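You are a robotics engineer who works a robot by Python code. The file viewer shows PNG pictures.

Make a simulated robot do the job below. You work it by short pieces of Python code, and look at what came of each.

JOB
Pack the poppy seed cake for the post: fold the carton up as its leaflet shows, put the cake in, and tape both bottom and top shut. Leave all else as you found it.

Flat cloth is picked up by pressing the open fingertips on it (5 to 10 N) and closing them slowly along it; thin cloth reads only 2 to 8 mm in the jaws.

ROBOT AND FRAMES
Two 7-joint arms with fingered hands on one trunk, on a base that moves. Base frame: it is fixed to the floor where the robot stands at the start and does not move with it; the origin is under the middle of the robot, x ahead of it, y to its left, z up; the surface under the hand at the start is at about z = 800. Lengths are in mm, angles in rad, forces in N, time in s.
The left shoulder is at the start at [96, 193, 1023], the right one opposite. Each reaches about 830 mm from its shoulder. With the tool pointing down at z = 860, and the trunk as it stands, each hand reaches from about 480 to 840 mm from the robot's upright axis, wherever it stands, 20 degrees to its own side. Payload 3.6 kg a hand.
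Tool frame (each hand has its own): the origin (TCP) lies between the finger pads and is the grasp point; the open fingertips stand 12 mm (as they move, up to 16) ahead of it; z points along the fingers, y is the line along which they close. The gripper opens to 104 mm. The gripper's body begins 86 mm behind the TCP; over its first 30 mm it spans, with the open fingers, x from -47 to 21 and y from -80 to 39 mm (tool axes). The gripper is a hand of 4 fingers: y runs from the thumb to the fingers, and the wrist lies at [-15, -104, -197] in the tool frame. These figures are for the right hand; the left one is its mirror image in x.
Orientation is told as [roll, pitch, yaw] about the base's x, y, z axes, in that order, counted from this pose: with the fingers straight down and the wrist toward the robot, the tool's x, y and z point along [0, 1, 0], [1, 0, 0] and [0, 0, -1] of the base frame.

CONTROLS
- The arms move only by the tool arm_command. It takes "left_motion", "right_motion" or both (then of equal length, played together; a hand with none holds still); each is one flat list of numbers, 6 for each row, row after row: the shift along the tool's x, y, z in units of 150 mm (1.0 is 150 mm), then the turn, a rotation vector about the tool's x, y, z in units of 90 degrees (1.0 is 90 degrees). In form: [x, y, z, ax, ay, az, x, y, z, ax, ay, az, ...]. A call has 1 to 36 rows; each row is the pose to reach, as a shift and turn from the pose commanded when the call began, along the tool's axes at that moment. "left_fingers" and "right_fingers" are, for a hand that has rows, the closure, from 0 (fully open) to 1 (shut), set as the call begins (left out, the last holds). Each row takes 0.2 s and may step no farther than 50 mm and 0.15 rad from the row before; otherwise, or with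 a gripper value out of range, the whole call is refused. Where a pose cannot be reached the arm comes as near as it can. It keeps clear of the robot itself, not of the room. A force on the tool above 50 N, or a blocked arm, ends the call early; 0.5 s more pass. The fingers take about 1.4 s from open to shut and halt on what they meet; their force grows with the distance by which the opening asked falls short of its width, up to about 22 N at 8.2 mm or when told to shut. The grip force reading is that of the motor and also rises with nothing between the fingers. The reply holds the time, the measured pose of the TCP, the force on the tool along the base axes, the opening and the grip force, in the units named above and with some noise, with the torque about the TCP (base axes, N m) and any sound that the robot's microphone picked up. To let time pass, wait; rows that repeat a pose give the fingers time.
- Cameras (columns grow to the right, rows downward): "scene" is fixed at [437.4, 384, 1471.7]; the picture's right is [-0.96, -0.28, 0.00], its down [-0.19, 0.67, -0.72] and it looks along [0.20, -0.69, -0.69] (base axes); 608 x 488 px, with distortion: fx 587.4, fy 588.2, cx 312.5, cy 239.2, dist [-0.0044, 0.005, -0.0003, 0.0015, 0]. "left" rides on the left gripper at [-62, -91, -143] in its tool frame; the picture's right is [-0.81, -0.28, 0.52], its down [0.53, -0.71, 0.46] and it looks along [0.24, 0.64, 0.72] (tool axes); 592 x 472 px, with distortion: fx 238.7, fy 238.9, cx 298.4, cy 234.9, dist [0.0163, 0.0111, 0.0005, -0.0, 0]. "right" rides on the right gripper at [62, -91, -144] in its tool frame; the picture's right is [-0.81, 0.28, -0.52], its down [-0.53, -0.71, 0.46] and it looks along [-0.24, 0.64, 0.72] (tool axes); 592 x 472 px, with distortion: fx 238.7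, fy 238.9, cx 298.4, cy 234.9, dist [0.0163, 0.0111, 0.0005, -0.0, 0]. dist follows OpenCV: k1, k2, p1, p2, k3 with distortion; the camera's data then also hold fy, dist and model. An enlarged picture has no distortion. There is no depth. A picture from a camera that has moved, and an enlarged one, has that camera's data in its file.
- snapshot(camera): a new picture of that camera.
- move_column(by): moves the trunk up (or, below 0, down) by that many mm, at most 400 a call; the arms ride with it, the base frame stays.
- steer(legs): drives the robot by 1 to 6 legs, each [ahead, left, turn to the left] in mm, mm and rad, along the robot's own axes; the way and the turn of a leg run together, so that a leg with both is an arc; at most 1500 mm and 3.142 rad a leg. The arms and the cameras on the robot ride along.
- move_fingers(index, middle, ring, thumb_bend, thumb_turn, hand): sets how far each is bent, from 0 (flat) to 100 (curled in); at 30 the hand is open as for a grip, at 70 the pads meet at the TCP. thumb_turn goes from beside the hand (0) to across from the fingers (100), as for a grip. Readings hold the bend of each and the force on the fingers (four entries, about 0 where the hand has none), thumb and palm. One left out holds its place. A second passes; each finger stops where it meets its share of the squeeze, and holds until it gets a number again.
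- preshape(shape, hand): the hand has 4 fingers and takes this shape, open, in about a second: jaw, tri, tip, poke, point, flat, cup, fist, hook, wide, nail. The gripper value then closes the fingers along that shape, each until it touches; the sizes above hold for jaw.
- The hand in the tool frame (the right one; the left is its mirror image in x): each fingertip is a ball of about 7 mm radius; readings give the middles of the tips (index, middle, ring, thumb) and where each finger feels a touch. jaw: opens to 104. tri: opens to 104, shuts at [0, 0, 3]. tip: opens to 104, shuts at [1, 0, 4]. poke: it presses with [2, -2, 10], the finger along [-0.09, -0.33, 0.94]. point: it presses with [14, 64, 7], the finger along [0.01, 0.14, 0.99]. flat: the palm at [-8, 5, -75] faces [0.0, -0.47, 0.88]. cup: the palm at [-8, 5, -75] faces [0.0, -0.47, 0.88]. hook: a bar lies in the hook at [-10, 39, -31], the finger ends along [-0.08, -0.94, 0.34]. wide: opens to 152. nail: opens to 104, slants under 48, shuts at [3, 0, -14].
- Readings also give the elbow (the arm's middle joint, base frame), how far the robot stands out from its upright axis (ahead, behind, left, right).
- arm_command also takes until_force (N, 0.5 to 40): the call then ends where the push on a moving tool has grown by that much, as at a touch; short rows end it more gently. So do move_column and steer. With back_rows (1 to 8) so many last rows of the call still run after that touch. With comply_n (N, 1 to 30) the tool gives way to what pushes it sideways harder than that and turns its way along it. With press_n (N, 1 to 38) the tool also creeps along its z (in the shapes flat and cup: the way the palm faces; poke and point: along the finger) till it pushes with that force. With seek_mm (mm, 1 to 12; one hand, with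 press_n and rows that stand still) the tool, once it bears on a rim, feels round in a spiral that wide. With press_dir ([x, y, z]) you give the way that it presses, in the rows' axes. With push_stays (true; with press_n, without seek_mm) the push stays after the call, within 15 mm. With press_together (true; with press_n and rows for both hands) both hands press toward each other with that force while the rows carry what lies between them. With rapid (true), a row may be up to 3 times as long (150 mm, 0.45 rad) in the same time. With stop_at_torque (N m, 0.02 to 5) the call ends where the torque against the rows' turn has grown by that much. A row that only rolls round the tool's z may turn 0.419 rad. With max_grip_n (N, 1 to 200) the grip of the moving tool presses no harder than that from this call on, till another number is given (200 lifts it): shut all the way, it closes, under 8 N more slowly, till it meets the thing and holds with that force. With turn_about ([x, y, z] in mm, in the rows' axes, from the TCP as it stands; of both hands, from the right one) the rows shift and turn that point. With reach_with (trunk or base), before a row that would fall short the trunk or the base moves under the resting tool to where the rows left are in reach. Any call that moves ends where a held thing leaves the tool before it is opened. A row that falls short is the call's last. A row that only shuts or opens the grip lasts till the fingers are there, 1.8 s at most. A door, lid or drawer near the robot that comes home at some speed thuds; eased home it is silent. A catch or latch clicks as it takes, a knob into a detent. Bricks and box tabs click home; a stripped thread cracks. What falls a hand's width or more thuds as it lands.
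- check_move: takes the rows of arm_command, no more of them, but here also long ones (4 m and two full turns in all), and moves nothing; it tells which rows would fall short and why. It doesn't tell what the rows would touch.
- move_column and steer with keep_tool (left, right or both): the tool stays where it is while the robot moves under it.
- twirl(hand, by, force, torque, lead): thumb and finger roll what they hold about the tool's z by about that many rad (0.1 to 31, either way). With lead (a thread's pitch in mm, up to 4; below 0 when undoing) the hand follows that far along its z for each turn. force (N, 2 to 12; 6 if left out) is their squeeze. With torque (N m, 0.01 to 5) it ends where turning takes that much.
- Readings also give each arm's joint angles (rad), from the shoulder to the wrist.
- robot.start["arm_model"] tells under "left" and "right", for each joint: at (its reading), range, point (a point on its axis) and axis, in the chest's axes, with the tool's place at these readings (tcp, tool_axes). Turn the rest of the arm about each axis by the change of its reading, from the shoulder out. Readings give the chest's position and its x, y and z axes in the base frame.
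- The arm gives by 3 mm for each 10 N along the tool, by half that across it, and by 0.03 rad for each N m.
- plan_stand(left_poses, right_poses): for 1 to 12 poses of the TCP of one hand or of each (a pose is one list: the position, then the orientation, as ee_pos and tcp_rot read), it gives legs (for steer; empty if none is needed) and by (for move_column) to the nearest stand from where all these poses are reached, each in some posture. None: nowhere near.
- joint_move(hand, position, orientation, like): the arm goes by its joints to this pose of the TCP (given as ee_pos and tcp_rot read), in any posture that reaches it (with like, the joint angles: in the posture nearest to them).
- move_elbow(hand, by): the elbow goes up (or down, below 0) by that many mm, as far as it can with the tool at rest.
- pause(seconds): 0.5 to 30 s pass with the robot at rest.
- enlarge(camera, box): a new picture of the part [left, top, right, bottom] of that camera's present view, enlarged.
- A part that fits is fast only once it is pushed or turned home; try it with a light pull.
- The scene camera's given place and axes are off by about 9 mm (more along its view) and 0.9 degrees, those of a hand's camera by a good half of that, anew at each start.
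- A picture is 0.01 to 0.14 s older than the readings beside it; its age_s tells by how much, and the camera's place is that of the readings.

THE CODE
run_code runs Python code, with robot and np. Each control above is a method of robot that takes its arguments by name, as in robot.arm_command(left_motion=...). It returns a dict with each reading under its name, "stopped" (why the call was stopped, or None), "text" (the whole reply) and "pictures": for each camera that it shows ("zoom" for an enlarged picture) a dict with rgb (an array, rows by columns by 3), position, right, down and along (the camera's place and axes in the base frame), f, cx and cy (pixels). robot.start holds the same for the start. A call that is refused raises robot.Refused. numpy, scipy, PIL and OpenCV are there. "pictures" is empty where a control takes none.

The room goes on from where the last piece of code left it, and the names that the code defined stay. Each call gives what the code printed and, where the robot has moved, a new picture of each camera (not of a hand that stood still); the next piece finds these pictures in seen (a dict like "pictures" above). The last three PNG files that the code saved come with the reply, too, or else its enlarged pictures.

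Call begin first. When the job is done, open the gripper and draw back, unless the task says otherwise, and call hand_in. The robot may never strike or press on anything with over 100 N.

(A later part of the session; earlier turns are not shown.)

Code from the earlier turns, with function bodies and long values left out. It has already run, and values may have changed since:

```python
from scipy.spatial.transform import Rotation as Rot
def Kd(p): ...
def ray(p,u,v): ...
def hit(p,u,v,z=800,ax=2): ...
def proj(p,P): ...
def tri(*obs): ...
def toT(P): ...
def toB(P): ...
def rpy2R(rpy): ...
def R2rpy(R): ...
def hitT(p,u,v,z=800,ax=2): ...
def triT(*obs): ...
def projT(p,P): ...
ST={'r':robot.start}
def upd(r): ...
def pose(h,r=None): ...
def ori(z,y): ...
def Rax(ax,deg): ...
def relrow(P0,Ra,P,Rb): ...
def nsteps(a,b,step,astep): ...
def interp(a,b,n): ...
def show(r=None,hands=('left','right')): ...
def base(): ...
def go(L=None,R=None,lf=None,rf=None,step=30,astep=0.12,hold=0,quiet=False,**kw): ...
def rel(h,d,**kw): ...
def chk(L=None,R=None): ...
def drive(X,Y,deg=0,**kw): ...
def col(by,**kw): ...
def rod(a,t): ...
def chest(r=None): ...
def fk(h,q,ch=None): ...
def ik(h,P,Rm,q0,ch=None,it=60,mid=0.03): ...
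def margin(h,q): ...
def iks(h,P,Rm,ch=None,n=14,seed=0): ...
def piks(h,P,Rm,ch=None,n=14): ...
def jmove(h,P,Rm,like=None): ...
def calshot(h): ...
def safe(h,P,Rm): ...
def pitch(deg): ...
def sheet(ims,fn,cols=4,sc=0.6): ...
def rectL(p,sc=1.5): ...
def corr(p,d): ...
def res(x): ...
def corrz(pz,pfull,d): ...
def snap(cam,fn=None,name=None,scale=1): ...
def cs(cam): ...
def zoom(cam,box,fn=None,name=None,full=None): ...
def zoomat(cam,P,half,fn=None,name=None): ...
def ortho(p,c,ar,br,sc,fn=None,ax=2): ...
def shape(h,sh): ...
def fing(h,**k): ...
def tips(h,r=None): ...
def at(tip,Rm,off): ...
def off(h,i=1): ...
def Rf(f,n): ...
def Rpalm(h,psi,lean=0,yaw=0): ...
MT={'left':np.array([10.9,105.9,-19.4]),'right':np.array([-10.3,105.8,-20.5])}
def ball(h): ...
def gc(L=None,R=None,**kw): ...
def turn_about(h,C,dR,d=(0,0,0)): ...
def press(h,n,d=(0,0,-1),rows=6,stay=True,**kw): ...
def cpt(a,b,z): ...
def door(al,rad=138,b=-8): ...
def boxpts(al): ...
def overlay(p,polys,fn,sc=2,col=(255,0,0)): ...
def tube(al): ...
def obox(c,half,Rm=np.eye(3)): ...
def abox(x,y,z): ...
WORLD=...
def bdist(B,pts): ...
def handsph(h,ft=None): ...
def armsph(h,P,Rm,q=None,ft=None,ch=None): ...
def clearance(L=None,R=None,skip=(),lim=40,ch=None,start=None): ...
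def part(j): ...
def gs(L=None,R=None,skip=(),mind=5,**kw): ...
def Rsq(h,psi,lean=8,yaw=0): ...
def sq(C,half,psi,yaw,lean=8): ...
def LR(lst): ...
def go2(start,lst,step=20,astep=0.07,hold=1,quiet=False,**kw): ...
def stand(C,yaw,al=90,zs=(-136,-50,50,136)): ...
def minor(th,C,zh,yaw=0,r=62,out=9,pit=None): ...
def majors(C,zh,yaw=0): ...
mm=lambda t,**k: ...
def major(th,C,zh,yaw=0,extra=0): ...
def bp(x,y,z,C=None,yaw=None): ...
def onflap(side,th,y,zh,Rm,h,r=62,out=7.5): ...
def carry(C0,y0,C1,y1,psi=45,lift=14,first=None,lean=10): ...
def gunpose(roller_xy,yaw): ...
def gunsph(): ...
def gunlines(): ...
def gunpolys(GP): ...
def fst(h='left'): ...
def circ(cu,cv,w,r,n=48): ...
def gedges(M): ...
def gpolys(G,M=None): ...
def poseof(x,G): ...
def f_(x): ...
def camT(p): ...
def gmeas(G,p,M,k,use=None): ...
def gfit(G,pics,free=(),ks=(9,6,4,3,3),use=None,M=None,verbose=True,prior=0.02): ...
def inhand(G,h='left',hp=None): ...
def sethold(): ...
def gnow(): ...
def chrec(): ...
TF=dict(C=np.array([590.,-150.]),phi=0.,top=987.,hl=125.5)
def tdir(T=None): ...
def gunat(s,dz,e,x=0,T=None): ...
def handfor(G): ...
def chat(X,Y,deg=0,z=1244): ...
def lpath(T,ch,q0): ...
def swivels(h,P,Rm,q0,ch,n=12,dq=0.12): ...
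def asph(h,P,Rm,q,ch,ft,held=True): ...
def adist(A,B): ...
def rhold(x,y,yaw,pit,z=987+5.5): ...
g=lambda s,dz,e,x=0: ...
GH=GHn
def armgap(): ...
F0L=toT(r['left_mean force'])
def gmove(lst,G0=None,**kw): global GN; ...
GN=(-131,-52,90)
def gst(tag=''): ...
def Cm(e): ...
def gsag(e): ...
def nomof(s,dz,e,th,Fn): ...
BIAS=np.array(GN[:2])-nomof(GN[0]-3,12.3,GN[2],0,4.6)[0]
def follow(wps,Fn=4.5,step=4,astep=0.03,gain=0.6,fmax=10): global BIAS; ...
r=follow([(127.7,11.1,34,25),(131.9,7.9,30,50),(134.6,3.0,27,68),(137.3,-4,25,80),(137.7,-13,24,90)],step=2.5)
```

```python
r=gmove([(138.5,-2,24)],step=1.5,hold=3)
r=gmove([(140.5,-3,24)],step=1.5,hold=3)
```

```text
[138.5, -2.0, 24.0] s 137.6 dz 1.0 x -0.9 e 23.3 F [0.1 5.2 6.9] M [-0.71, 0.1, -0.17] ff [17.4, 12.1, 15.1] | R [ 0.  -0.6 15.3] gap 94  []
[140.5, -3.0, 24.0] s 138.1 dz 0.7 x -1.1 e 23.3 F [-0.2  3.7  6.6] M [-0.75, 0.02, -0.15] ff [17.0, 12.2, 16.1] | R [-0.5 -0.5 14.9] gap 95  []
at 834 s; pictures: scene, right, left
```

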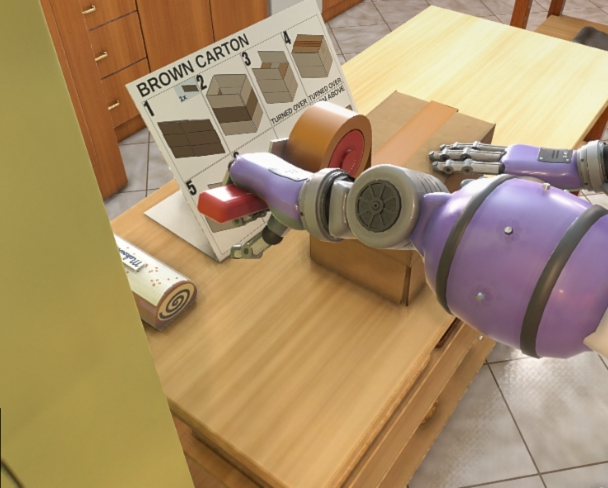

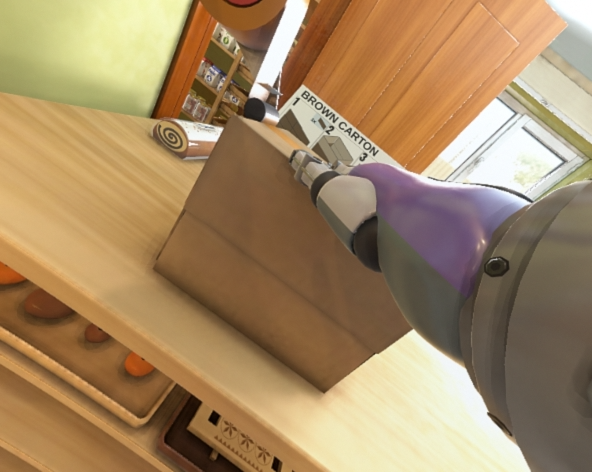

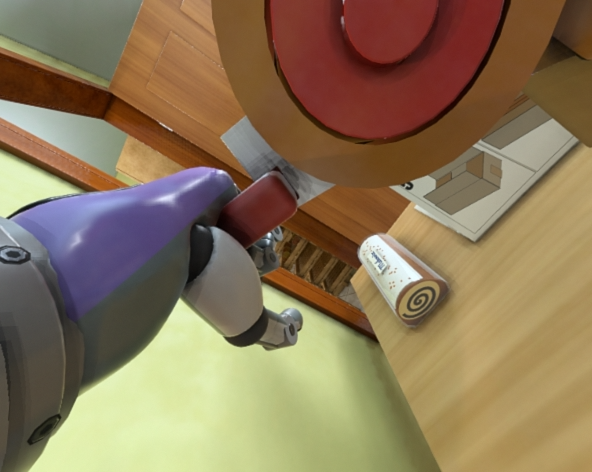

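```python
zr=zoomat('right',np.array([570,-25,985.]),55); zl=zoomat('left',np.array([600,-20,985.]),70); pl=snap('left')
bx=stand(np.r_[TF['C'],937.5],0,zs=(-136,-50,50))
Gf,_=gfit(gnow(),[pl,snap('right')],ks=(7,5,3),use=('rolltop','hub','knob'))
print(Gf[0],gnow()[0])
sheet([overlay(p,gpolys(Gf)+bx,None,sc=1,col=(0,0,255)) for p in (zr,zl)],'a.png',cols=2,sc=1.5)
```

```text
n [58, 17] med 0.26 {}
[583.8  28.2 972.4] [586.4 -12.4 988.2]
at 834 s; pictures: a.png
```

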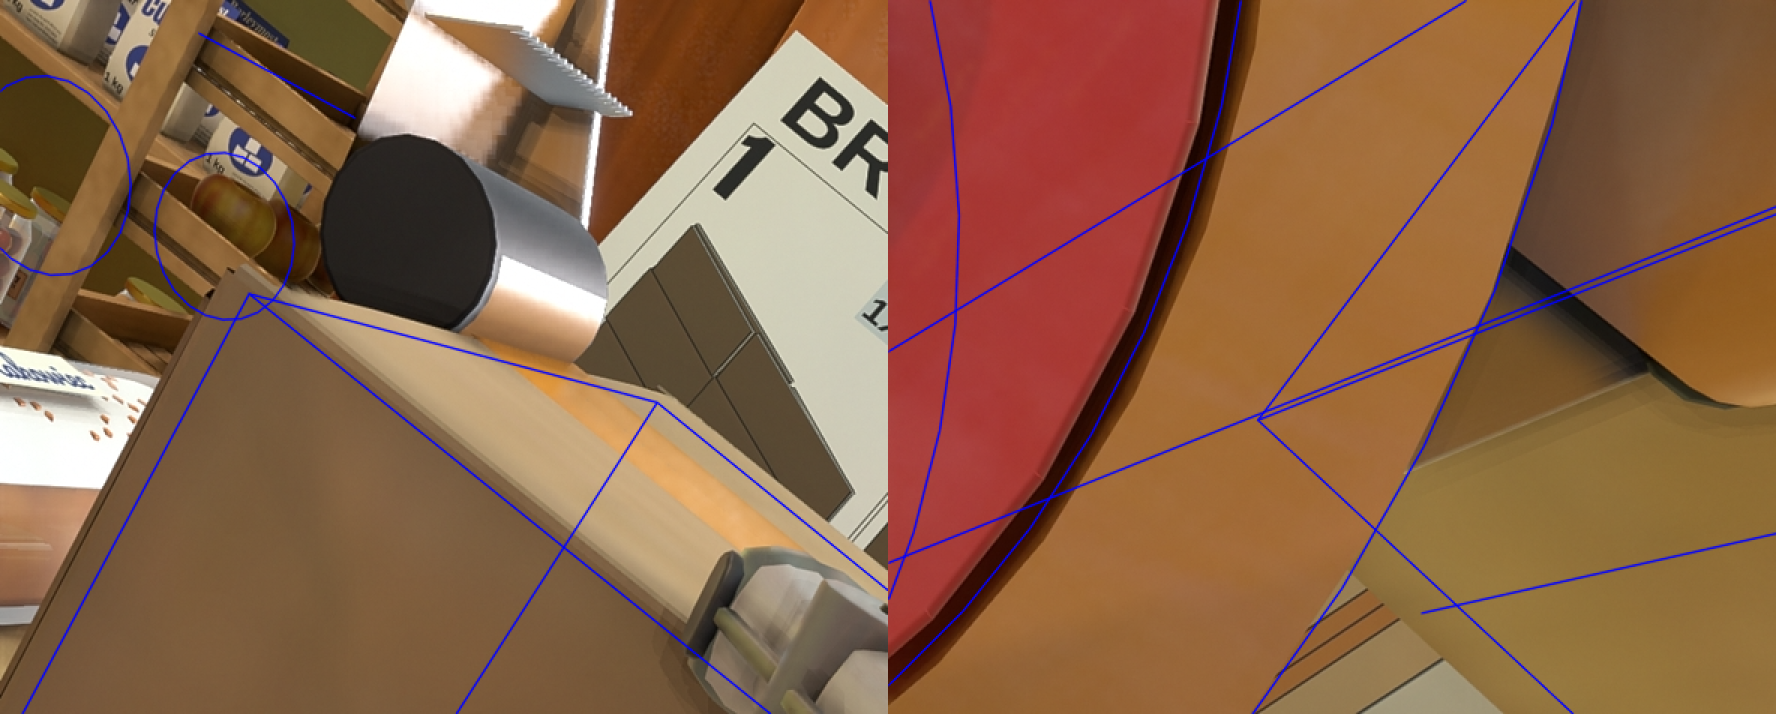

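```python
for k in [(142.5,-4.5,24),(143,-7.5,24),(142.5,-10.5,24)]:
    r=gmove([k],step=1.5,hold=3)
    F=toT(r['left_mean force'])-F0L
    if np.linalg.norm(F)>9 or np.linalg.norm(F)<2.5: break
```

```text
[142.5, -4.5, 24.0] s 143.7 dz -11.3 x 0.2 e 25.5 F [0.4 1.3 1.2] M [0.43, -0.14, 0.0] ff [17.9, 12.4, 13.8] | R [-0.5 -0.4 14.9] gap 101  []
at 835 s; pictures: scene, right, left
```

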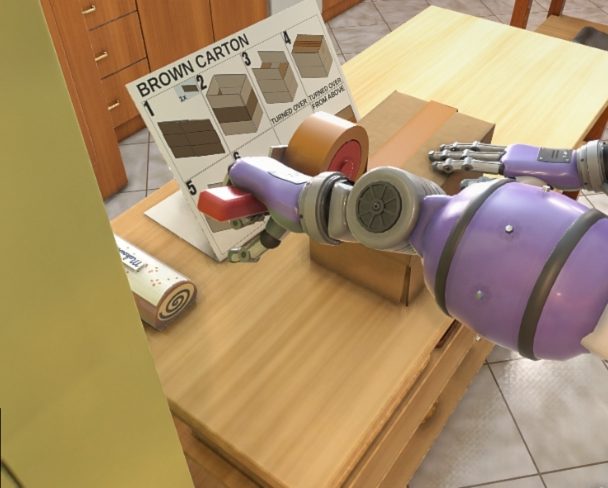

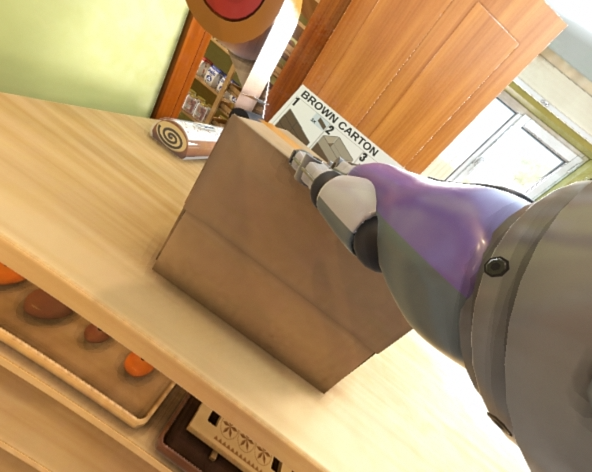

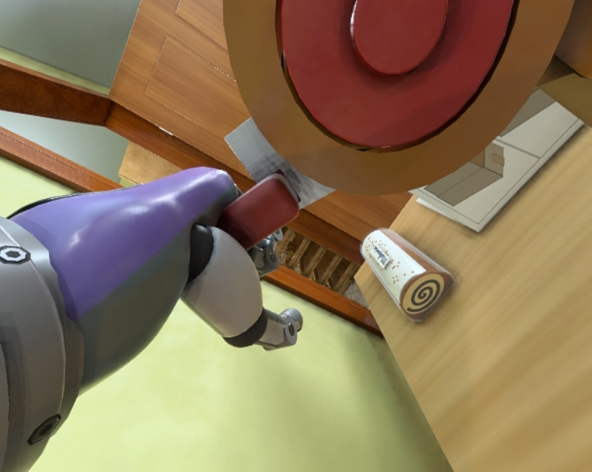

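```python
def wallrun(dzs,sg,Fn=4.5,k=0.8,e=None,step=3):
    """roll on an end wall; sg=+1 left wall (reaction +s), -1 right wall"""
    for dz in dzs:
        F=toT(ST['r']['left_mean force'])-F0L; d,f=tdir()
        ds=-sg*np.clip(k*(Fn-sg*(F@d)),-2.5,2.5)
        r=gmove([(GN[0]+ds,dz,e or GN[2])],step=step,hold=2)
        F=toT(r['left_mean force'])-F0L
        if r['stopped'] or np.linalg.norm(F)>10: print('STOP'); return r
    return r
r=wallrun([-4.5,-6,-12,-20,-30],+1)
zr=zoomat('right',np.array([570,-25,985.]),55,'a.png')
```

```text
[140.0, -4.5, 24.0] s 140.9 dz -10.0 x 1.4 e 25.5 F [ 0.1  0.1 -0.4] M [0.48, -0.13, -0.02] ff [18.0, 12.4, 13.7] | R [ 0.2  0.3 14.5] gap 98  []
[137.5, -6.0, 24.0] s 140.1 dz -12.9 x 0.7 e 25.6 F [-0.   1.1  0.1] M [0.58, -0.12, 0.01] ff [18.4, 12.7, 13.4] | R [ 0.1 -0.6 15.7] gap 99  []
[135.0, -12.0, 24.0] s 138.1 dz -19.2 x 0.4 e 25.8 F [0.1 3.6 0.4] M [0.61, -0.15, -0.09] ff [18.6, 13.0, 13.4] | R [ 0.5 -0.8 15.4] gap 98  []
[134.3, -20.0, 24.0] s 136.9 dz -27.3 x 0.6 e 25.9 F [0.6 3.9 0.1] M [0.71, -0.17, -0.08] ff [18.8, 13.3, 13.4] | R [ 0.6 -0.9 15.4] gap 98  []
[133.9, -30.0, 24.0] s 138.7 dz -35.9 x -0.5 e 25.9 F [-0.1  3.5  0.1] M [0.61, -0.14, -0.1] ff [18.4, 13.1, 13.4] | R [ 0.3 -0.8 15.3] gap 103  []
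at 842 s; pictures: scene, right, left, a.png
```

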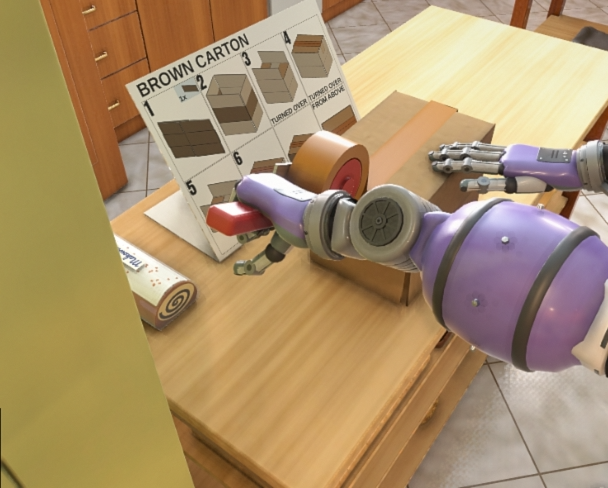

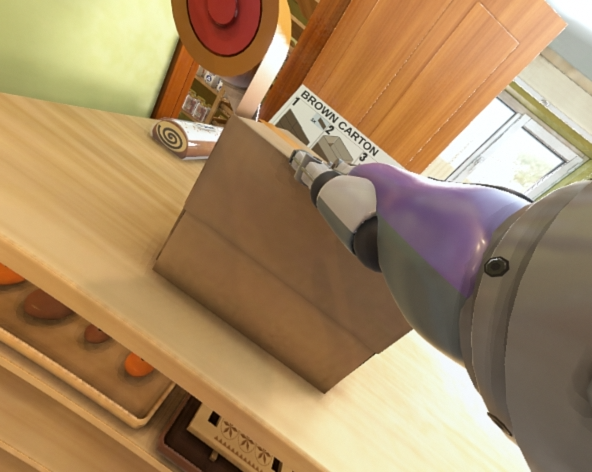

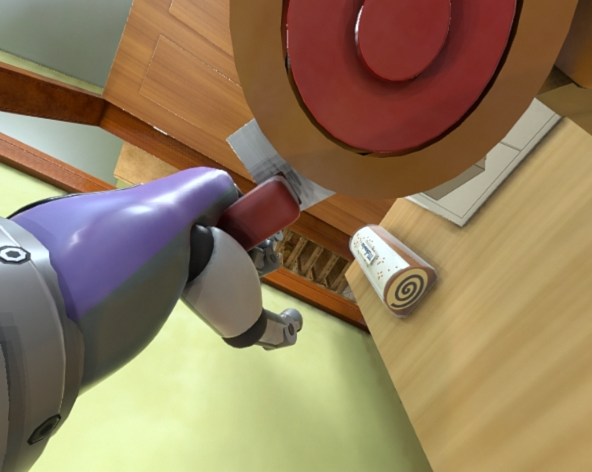

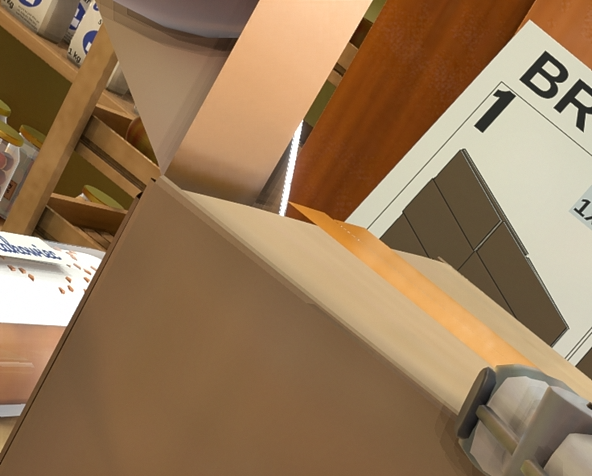

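```python
z1=zoomat('right',np.array([587,-18,988.]),35,'a.png'); z2=zoomat('scene',np.array([587,-22,965.]),60,'b.png'); z3=zoomat('left',np.array([600,-18,965.]),60,'c.png')
```

```text
at 842 s; pictures: a.png, b.png, c.png
```

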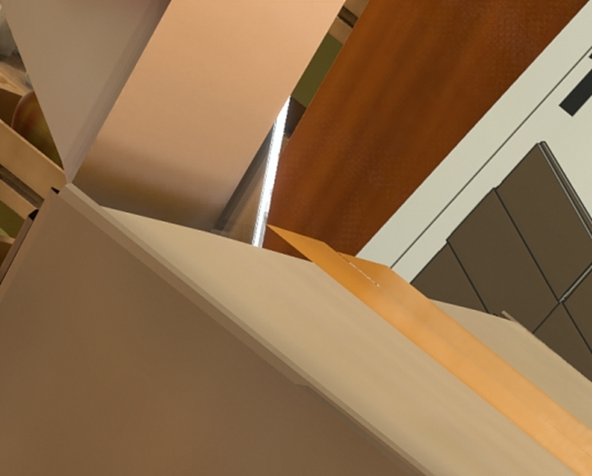

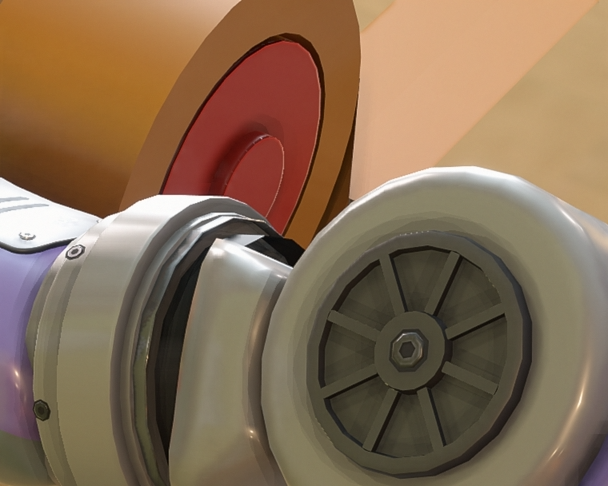

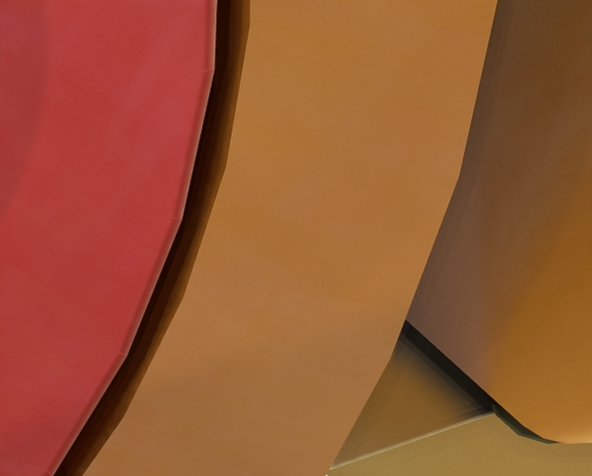

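```python
r=wallrun([-30,-31,-38,-46],+1,Fn=6,k=1.0)
print(r['text'])
```

```text
[131.4, -30.0, 24.0] s 136.1 dz -38.3 x 0.2 e 25.9 F [0.1 4.8 0.3] M [0.72, -0.14, -0.15] ff [19.0, 13.6, 13.4] | R [ 1.  -1.2 15.3] gap 102  ['heard: rip']
[130.2, -31.0, 24.0] s 134.4 dz -39.6 x 0.6 e 26.3 F [0.4 5.6 0.5] M [0.76, -0.15, -0.18] ff [19.3, 13.7, 13.4] | R [ 0.3 -0.9 15.8] gap 101  []
[129.8, -38.0, 24.0] s 135.3 dz -46.4 x 1.3 e 26.3 F [ 0.4  5.7 -0.1] M [0.81, -0.15, -0.15] ff [19.4, 13.8, 13.4] | R [ 0.1 -0.2 14.9] gap 105  []
[129.4, -46.0, 24.0] s 134.0 dz -55.2 x -0.0 e 26.1 F [0.2 5.4 0.2] M [0.77, -0.11, -0.2] ff [19.3, 13.8, 13.4] | R [ 0.6 -0.2 15.3] gap 108  []
time: 845.6
left_ee_pos: [649.2, -48.9, 999.3]
left_tcp_rot: [0.493, -0.465, -0.703]
left_force: [1.5, 4.6, -3.5]
left_mean force: [1.81, 4.9, -3.62]
left_moment: [0.68, -0.37, -0.2]
left_finger_gap: 46.9
left_gripper_force: 46.4
left_shape: fingers
left_bend: [100.0, 100.0, 100.0, 48.0, 100.0]
left_finger forces: [19.3, 13.8, 13.4, 0.0, 7.0, 40.4]
left_fingertips: [[-4.5, -8.0, -56.7], [9.6, -8.3, -57.3], [25.4, -13.3, -62.9], [9.4, -26.5, -0.2]]
left_touch: [[-5.3, -5.6, -60.9], [9.2, -5.9, -62.1], [23.5, -10.8, -65.5], [-4.5, -21.2, -69.3]]
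left_joint angles: [1.47, 1.087, -1.271, 1.346, 0.588, -0.295, 0.389]
left_elbow: [206.0, 115.2, 1165.8]
right_ee_pos: [371.3, -287.7, 930.6]
right_tcp_rot: [0.003, -0.436, -0.142]
right_force: [-0.5, -0.9, 15.7]
right_mean force: [0.53, -0.38, 15.34]
right_moment: [-0.29, -1.23, -0.09]
right_finger_gap: 96.1
right_gripper_force: 0.1
right_shape: flat
right_bend: [0.0, 0.0, 0.0, 32.0, 0.0]
right_finger forces: [3.9, 8.2, 3.2, 0.1, 0.0, 0.0]
right_fingertips: [[11.6, 95.8, -25.5], [-10.8, 105.5, -18.7], [-32.8, 97.9, -24.0], [40.8, 55.9, -46.3]]
right_touch: [[12.0, 93.4, -19.6], [-11.8, 104.2, -15.2], [-32.1, 94.9, -20.2], -]
right_joint angles: [1.089, 0.14, -1.328, 1.874, -0.286, -1.538, 1.237]
right_elbow: [83.0, -538.2, 1005.3]
left joints allow a turn about the tool's z of: [0.0, -2.793]
trunk travel left (down, up): [-464.0, 72.0]
robot x, y, heading: [-118.1, -272.5, -0.269]
stands out: [693.0, 260.0, 541.0, 270.0]
chest position: [-84.3, -277.0, 1245.1]
chest axes: [[0.8985, -0.2477, -0.3624], [0.2656, 0.9641, -0.0004], [0.3495, -0.0959, 0.932]]
at 846 s; pictures: scene, right, left
```

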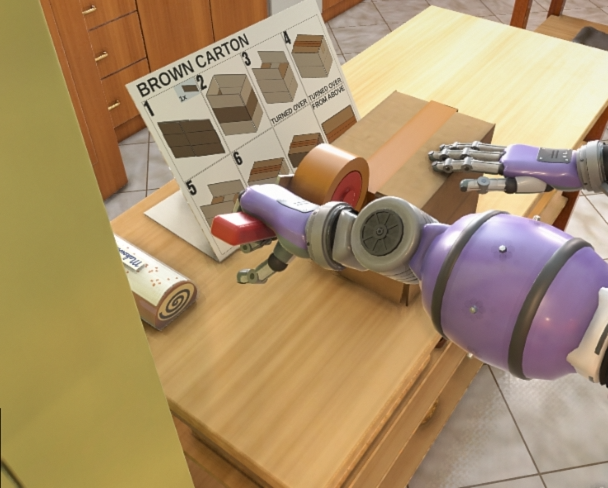

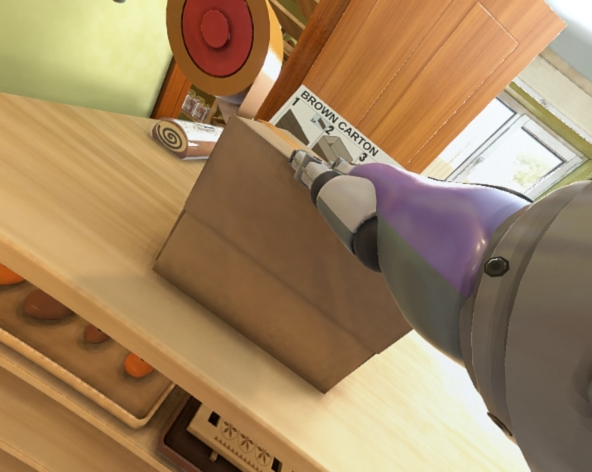

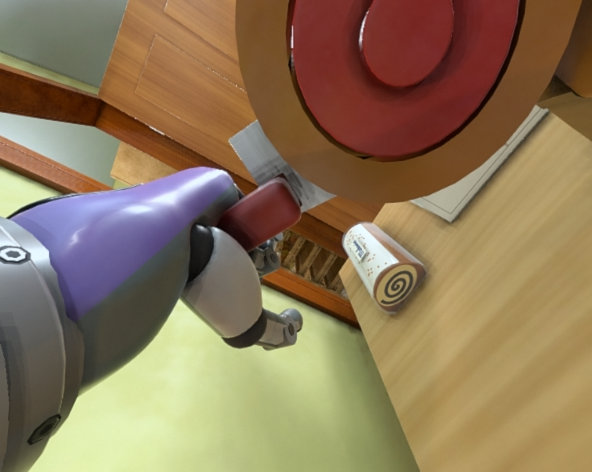

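```python
clearance(L=[g(130.7,-47,16),g(132,-48,8)],skip=('carton',),lim=60); chk(L=[g(130.7,-47,16),g(132,-48,8)])
r=gmove([(130.7,-47,16)],step=4,astep=0.025,hold=2)
r=gmove([(132,-48,8)],step=4,astep=0.025,hold=2)
z2=zoomat('scene',np.array([587,-22,960.]),70,'b.png')
```

```text
clear: all > 60
every row is in reach
left fingertips at the last pose, as now bent (base frame): [[613.0, -37.0, 987.0], [618.0, -24.0, 989.0], [619.0, -7.0, 992.0], [633.0, -25.0, 930.0]]
[130.7, -47.0, 16.0] s 134.6 dz -54.6 x 0.2 e 18.2 F [ 0.1  5.9 -0.5] M [0.7, -0.15, -0.16] ff [19.0, 14.1, 13.7] | R [-0.7 -0.9 15.3] gap 108  []
[132, -48, 8] s 135.5 dz -55.8 x -1.7 e 9.8 F [ 0.5  7.5 -0.1] M [0.6, -0.16, -0.27] ff [19.9, 14.4, 13.6] | R [ 0.  -2.1 15.6] gap 107  []
at 850 s; pictures: scene, right, left, b.png
```

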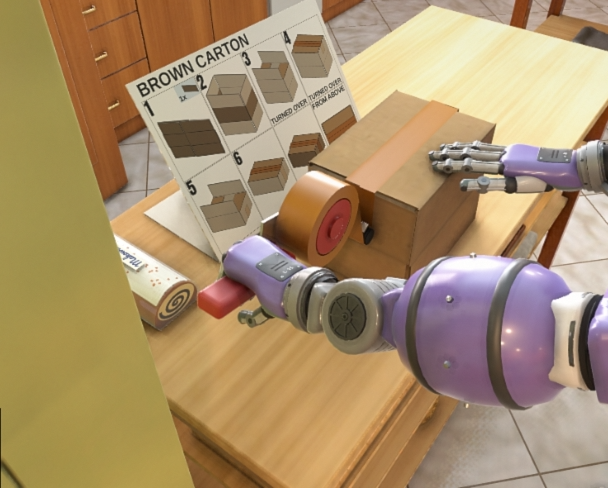

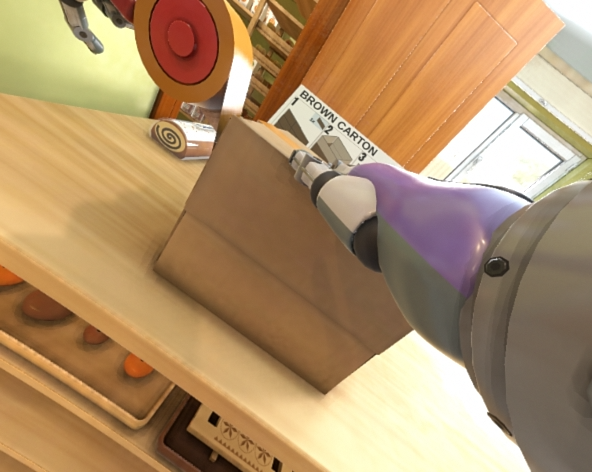

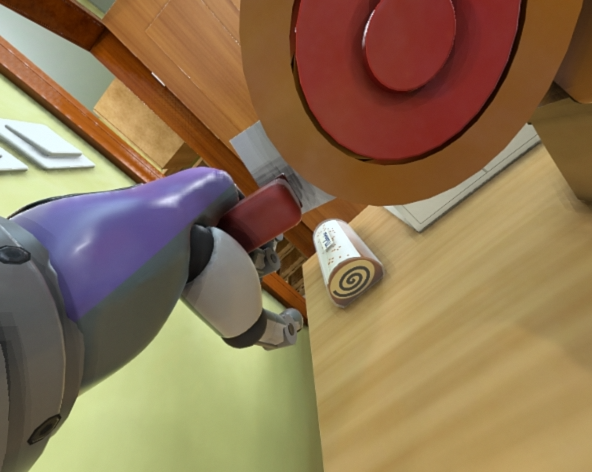

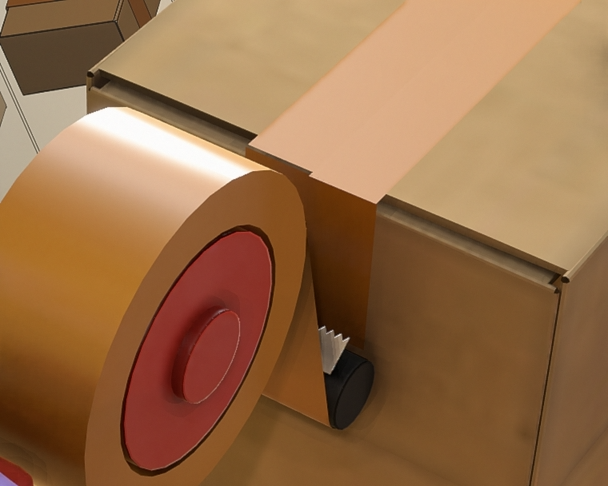

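```python
print(hitT(z2,351,398,562,ax=0), gnow()[0])
print('tape edge top',hitT(z2,376,204,987),'wall tape',hitT(z2,366,345,563.5,ax=0),'blade',hitT(z2,349,338,562.5,ax=0))
print('corner',hitT(z2,568,278,987),hitT(z2,91,72,987))
```

```text
[562.  -14.6 913.8] [585.8 -15.  931.7]
tape edge top [564.2 -23.5 987. ] wall tape [563.5 -24.3 929. ] blade [562.5 -10.7 942.3]
corner [500.1 -27.  987. ] [674.7 -27.7 987. ]
at 850 s; pictures: none, as the robot has not moved
```

```python
def refit(G0=None,cams=('scene','right'),fn='a.png',half=105,ks=(9,6,4,3)):
    G0=G0 or gnow(); pics=[zoomat(c,G0[0]+G0[1]@[-60,30,0],half) for c in cams]+[snap('left')]
    G,_=gfit(G0,pics,ks=ks); Hn=inhand(G)
    print('G',G[0],'dev from GH: rot(uvw)',np.degrees(Rot.from_matrix(GH[1].T@Hn[1]).as_rotvec()),'pos',GH[1].T@(Hn[0]-GH[0]))
    sheet([overlay(p,gpolys(G),None,sc=1,col=(0,0,255)) for p in pics],fn,cols=2,sc=1.3); return G
def grot(G,deg,about=(-207,35,0)):
    c=G[0]+G[1]@np.array(about,float); Rn=G[1]@Rax('z',deg); return (c-Rn@np.array(about,float),Rn)
Gf=refit(grot(gnow(),-4))
print(np.degrees(np.arctan2(-Gf[1][2,0],-Gf[1][1,0])))
```

```text
n [159, 39, 64] med 0.36 {}
G [584.6 -10.4 920. ] dev from GH: rot(uvw) [-0.1 -0.  -3. ] pos [ -2.6 -12.3   1.3]
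12.756907142279383
at 850 s; pictures: a.png
```

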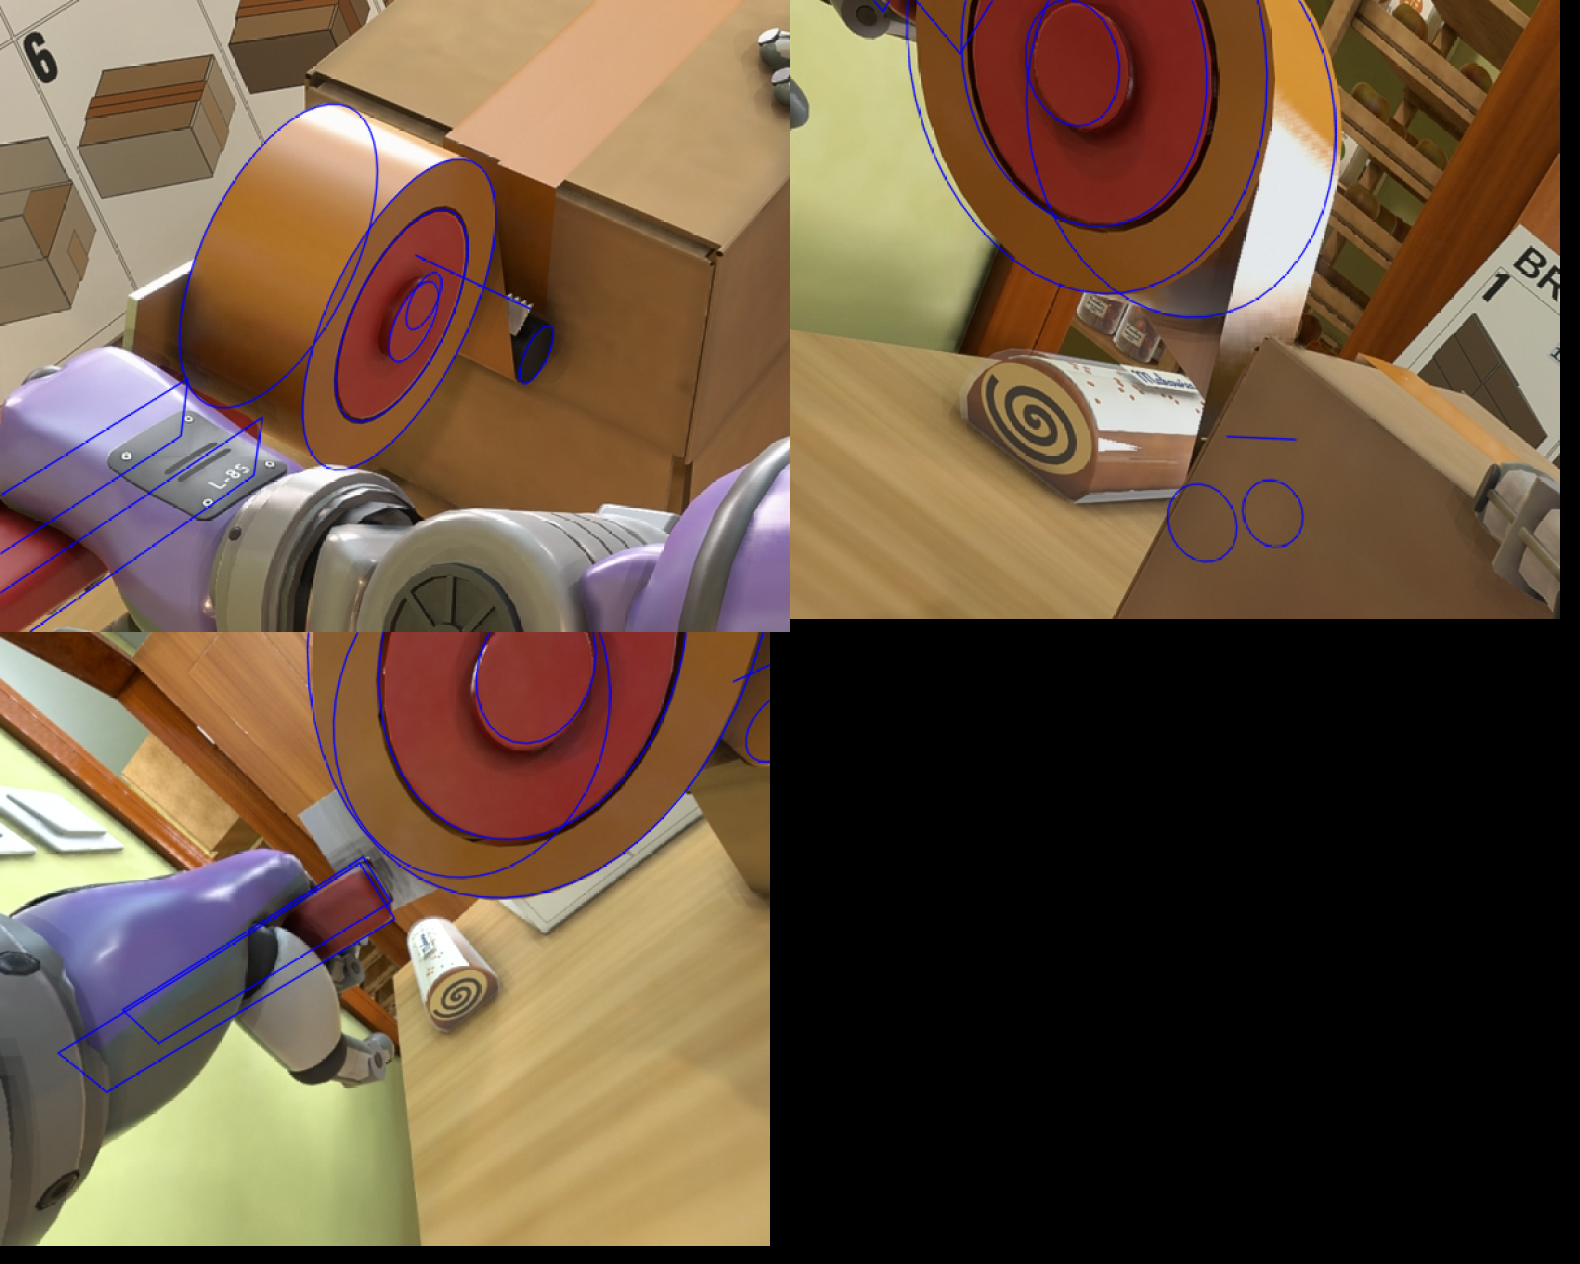

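```python
def tipup(seq,Fn=3.5,k=0.9):
    for ds0,dz,e in seq:
        F=toT(ST['r']['left_mean force'])-F0L; d,f=tdir()
        ds=ds0-np.clip(k*(Fn-(F@d)),-2.5,2.5)
        r=gmove([(GN[0]+ds,dz,e)],step=4,astep=0.025,hold=2)
        F=toT(r['left_mean force'])-F0L
        if r['stopped'] or np.linalg.norm(F)>10 or 'heard' in r['text']: print('STOP'); return r
    return r
r=tipup([(-1.5,-49,16),(-2,-51,24),(-2,-53,32),(-1.5,-55,39)])
zr=zoomat('right',np.array([570,-15,1000.]),70,'a.png')
```

```text
[133.0, -49.0, 16.0] s 136.7 dz -55.7 x 1.5 e 17.7 F [ 0.   2.6 -0.2] M [0.56, -0.16, -0.07] ff [17.4, 13.2, 14.2] | R [-0.2 -1.5 14.7] gap 110  []
[130.2, -51.0, 24.0] s 133.5 dz -57.5 x 1.7 e 25.9 F [-0.2  3.  -0.3] M [0.64, -0.13, -0.15] ff [18.6, 13.5, 13.9] | R [ 0.3 -1.7 15.5] gap 109  []
[127.8, -53.0, 32.0] s 131.7 dz -59.1 x 2.3 e 33.9 F [0.  3.1 0.2] M [0.78, -0.14, -0.19] ff [19.6, 13.9, 13.8] | R [ 0.9 -1.3 15.6] gap 109  []
[125.9, -55.0, 39.0] s 130.2 dz -62.4 x 0.6 e 41.1 F [ 0.   3.5 -0.1] M [0.82, -0.15, -0.16] ff [19.6, 14.0, 13.9] | R [ 0.9 -1.6 15.5] gap 97  []
at 859 s; pictures: scene, right, left, a.png
```

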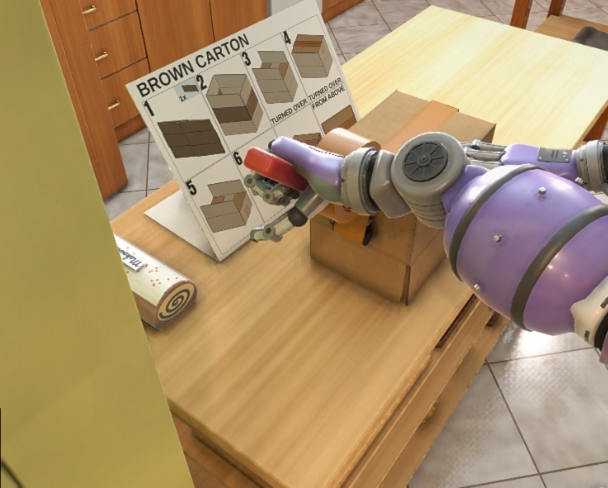

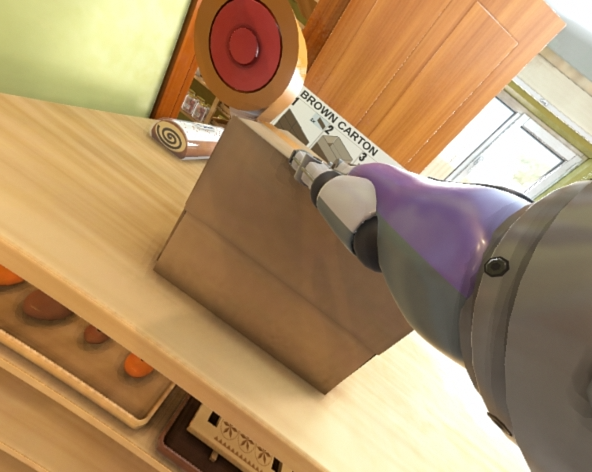

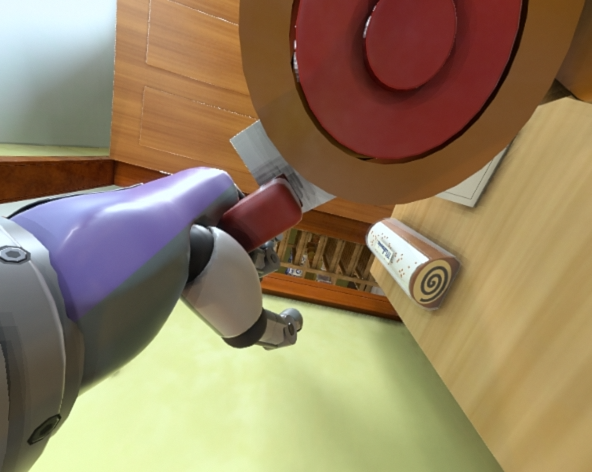

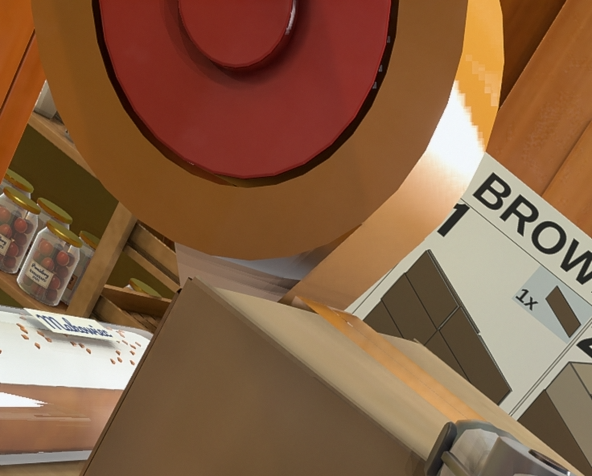

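```python
r=tipup([(-0.7,-53,43),(-0.7,-53,47),(-0.5,-53,50),(0,-53,53)])
zr=zoomat('right',np.array([570,-15,1000.]),70,'a.png'); z2=zoomat('scene',np.array([587,-22,950.]),70,'b.png')
```

```text
[125.2, -53.0, 43.0] s 131.0 dz -58.4 x 0.9 e 44.7 F [ 0.1  2.6 -0.5] M [0.79, -0.16, -0.11] ff [19.1, 13.8, 13.9] | R [ 0.7 -1.4 15.5] gap 95  []
[123.7, -53.0, 47.0] s 130.1 dz -57.9 x 2.4 e 48.9 F [0.  5.  0.4] M [0.84, -0.09, -0.22] ff [19.6, 14.4, 13.9] | R [ 0.6 -1.6 15. ] gap 88  ['heard: snap']
STOP
at 862 s; pictures: scene, left, a.png, b.png
```

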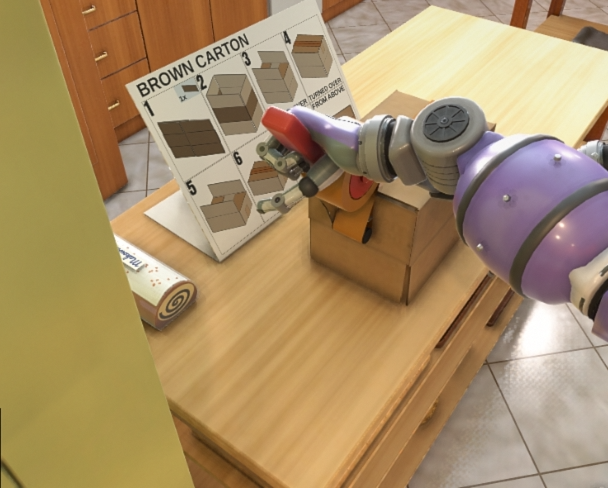

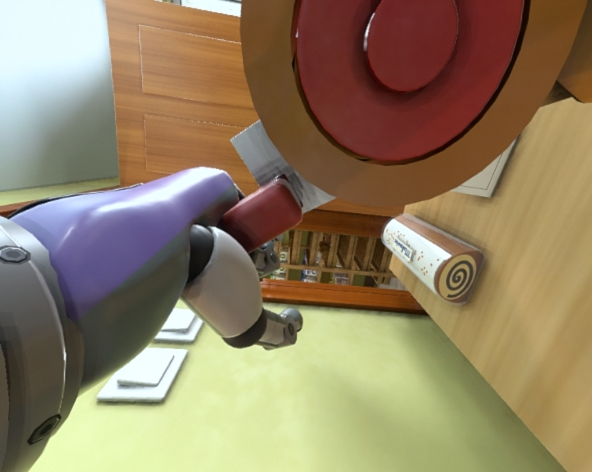

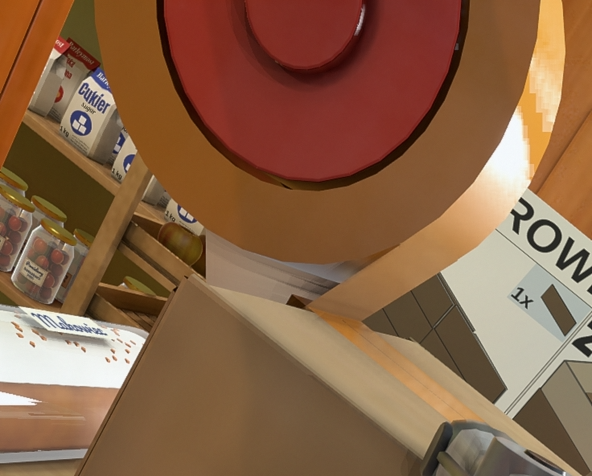

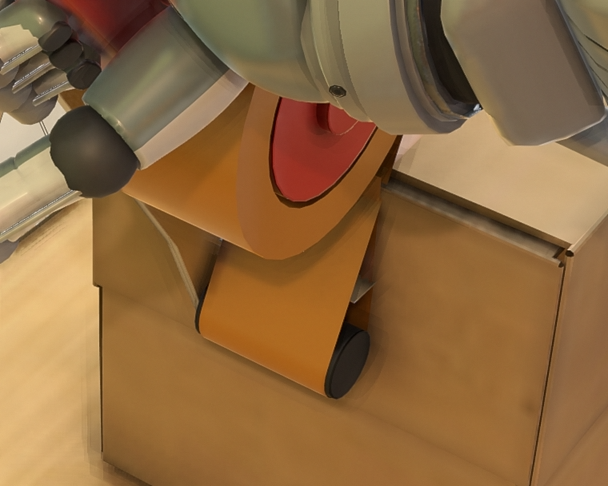

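```python
r=gmove([(145,-53,47)],step=5,hold=2)
r=gmove([(190,-30,55),(200,110,70)],step=20,astep=0.06,hold=2)
z2=zoomat('scene',np.array([587,-60,950.]),130,'b.png')
```

```text
[145, -53, 47] s 142.7 dz -53.5 x 1.7 e 47.1 F [ 0.1  0.3 -0.2] M [0.49, -0.15, 0.02] ff [17.6, 11.9, 15.0] | R [ 0.7 -1.3 16.4] gap 102  []
[200, 110, 70] s 198.7 dz 110.2 x 3.0 e 70.0 F [0.4 0.4 0.1] M [0.43, -0.16, 0.02] ff [17.7, 11.7, 15.3] | R [ 0.6 -0.9 15.5] gap 182  []
at 868 s; pictures: scene, right, left, b.png
```

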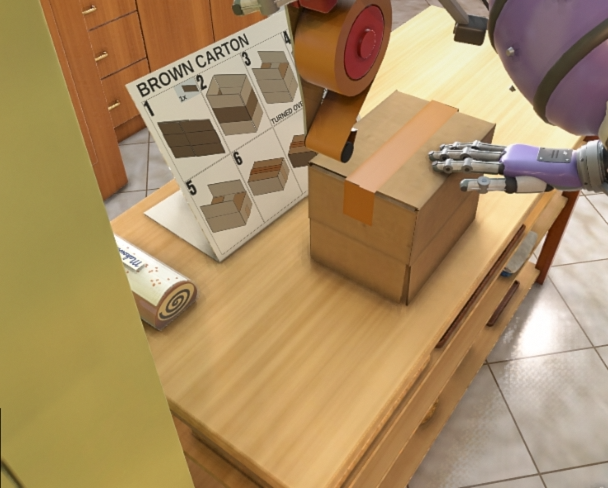

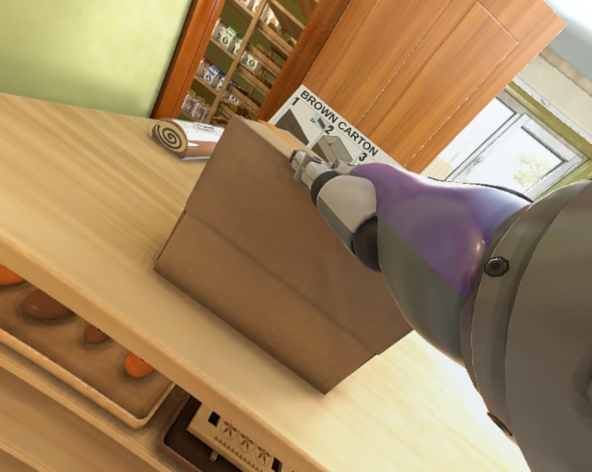

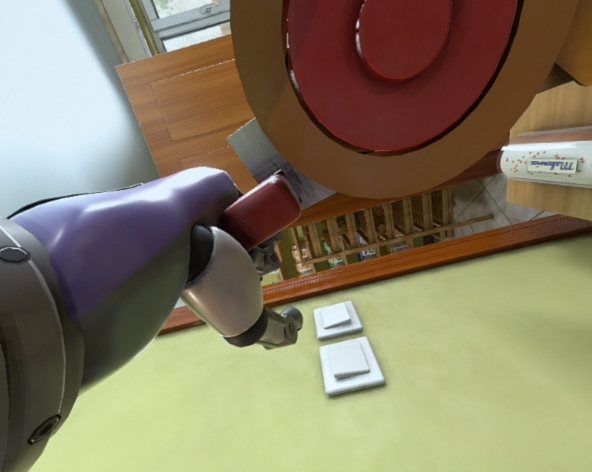

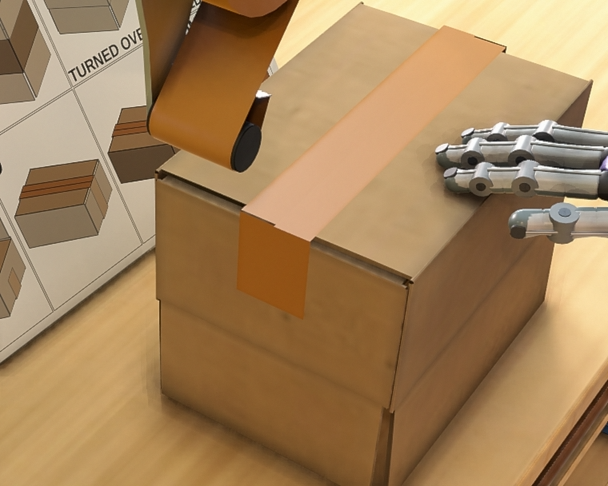

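```python
r=rel('right',[0,0,25],step=4,hold=1,quiet=True)
WORLD['carton']=obox(np.array([587.5,-150.5,894.]),np.array([88,127,95.]))
RV=Rax('z',60)@Rax('y',35)@Rf([1,0,0],[0,0,-1])
pv=[rhold(490,-300,20,15,z=1050),(at([500,-400,980],RV,MT['right']),RV)]
r=gs(R=pv,step=25,astep=0.1,hold=2)
zr=zoomat('right',np.array([587,-277,945.]),105,'a.png'); zs=zoomat('scene',np.array([587,-150,950.]),160,'b.png')
```

```text
clear: {('right', 'carton'): (6, 1, 'finger')}
Traceback (most recent call last):
  File "code168", line 5, in <module>
    r=gs(R=pv,step=25,astep=0.1,hold=2)
  File "code77", line 58, in gs
    return gc(L=L,R=R,**kw)
  File "code49", line 14, in gc
    raise RuntimeError(t.split('fingertips at')[0])
RuntimeError: right hand would fall short: row 1 (row 1: joint 4 at its end (1 is at the shoulder); short by 7.0 mm and 0.0 rad; another posture of the arm reaches the last pose; with reach_with the robot looks for a place from which the rows are in reach)
right
at 870 s; pictures: scene, right
```

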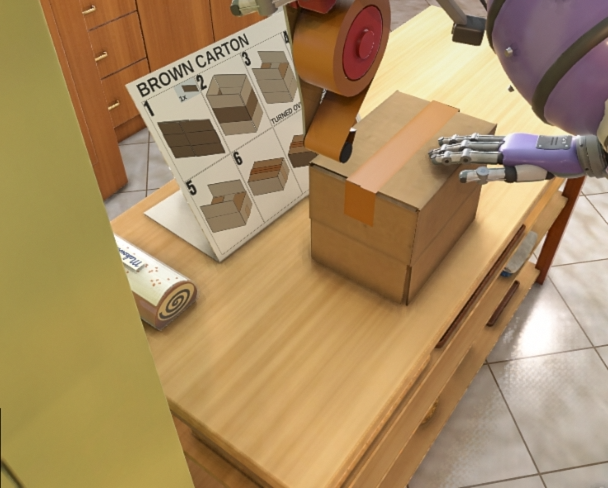

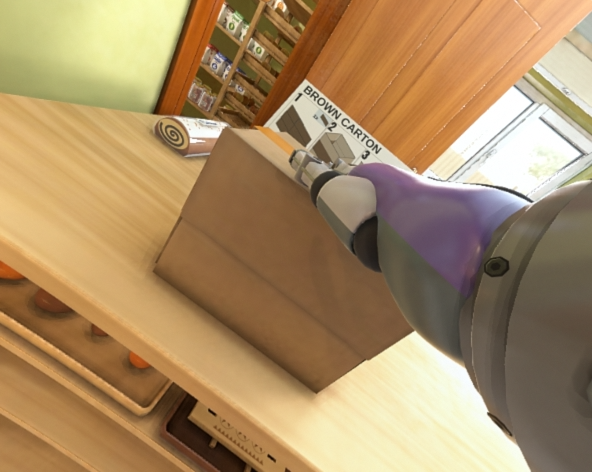

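```python
RV=Rax('z',55)@Rax('y',35)@Rf([1,0,0],[0,0,-1])
pv=[rhold(560,-150,12,8,z=1040),rhold(600,-320,25,20,z=1060),(at([600,-400,990],RV,MT['right']),RV)]
r=gs(R=pv,step=25,astep=0.1,hold=2)
zr=zoomat('right',np.array([587,-277,945.]),105,'a.png'); zs=zoomat('scene',np.array([587,-150,950.]),160,'b.png')
```

```text
clear: {('right', 'carton'): (18, 1, 'finger')}
R P [ 530.5 -482.   983.9] z [ -7.  -9. -99.] y [ 57.  81. -12.] F [-0.7 -0.4  0.1] gap 96.1 g 0.0 ff [0.1, 0.0, 0.0, 0.0, 0.0, 0.0] elb [ 253. -696. 1125.]
at 874 s; pictures: scene, right, a.png, b.png
```

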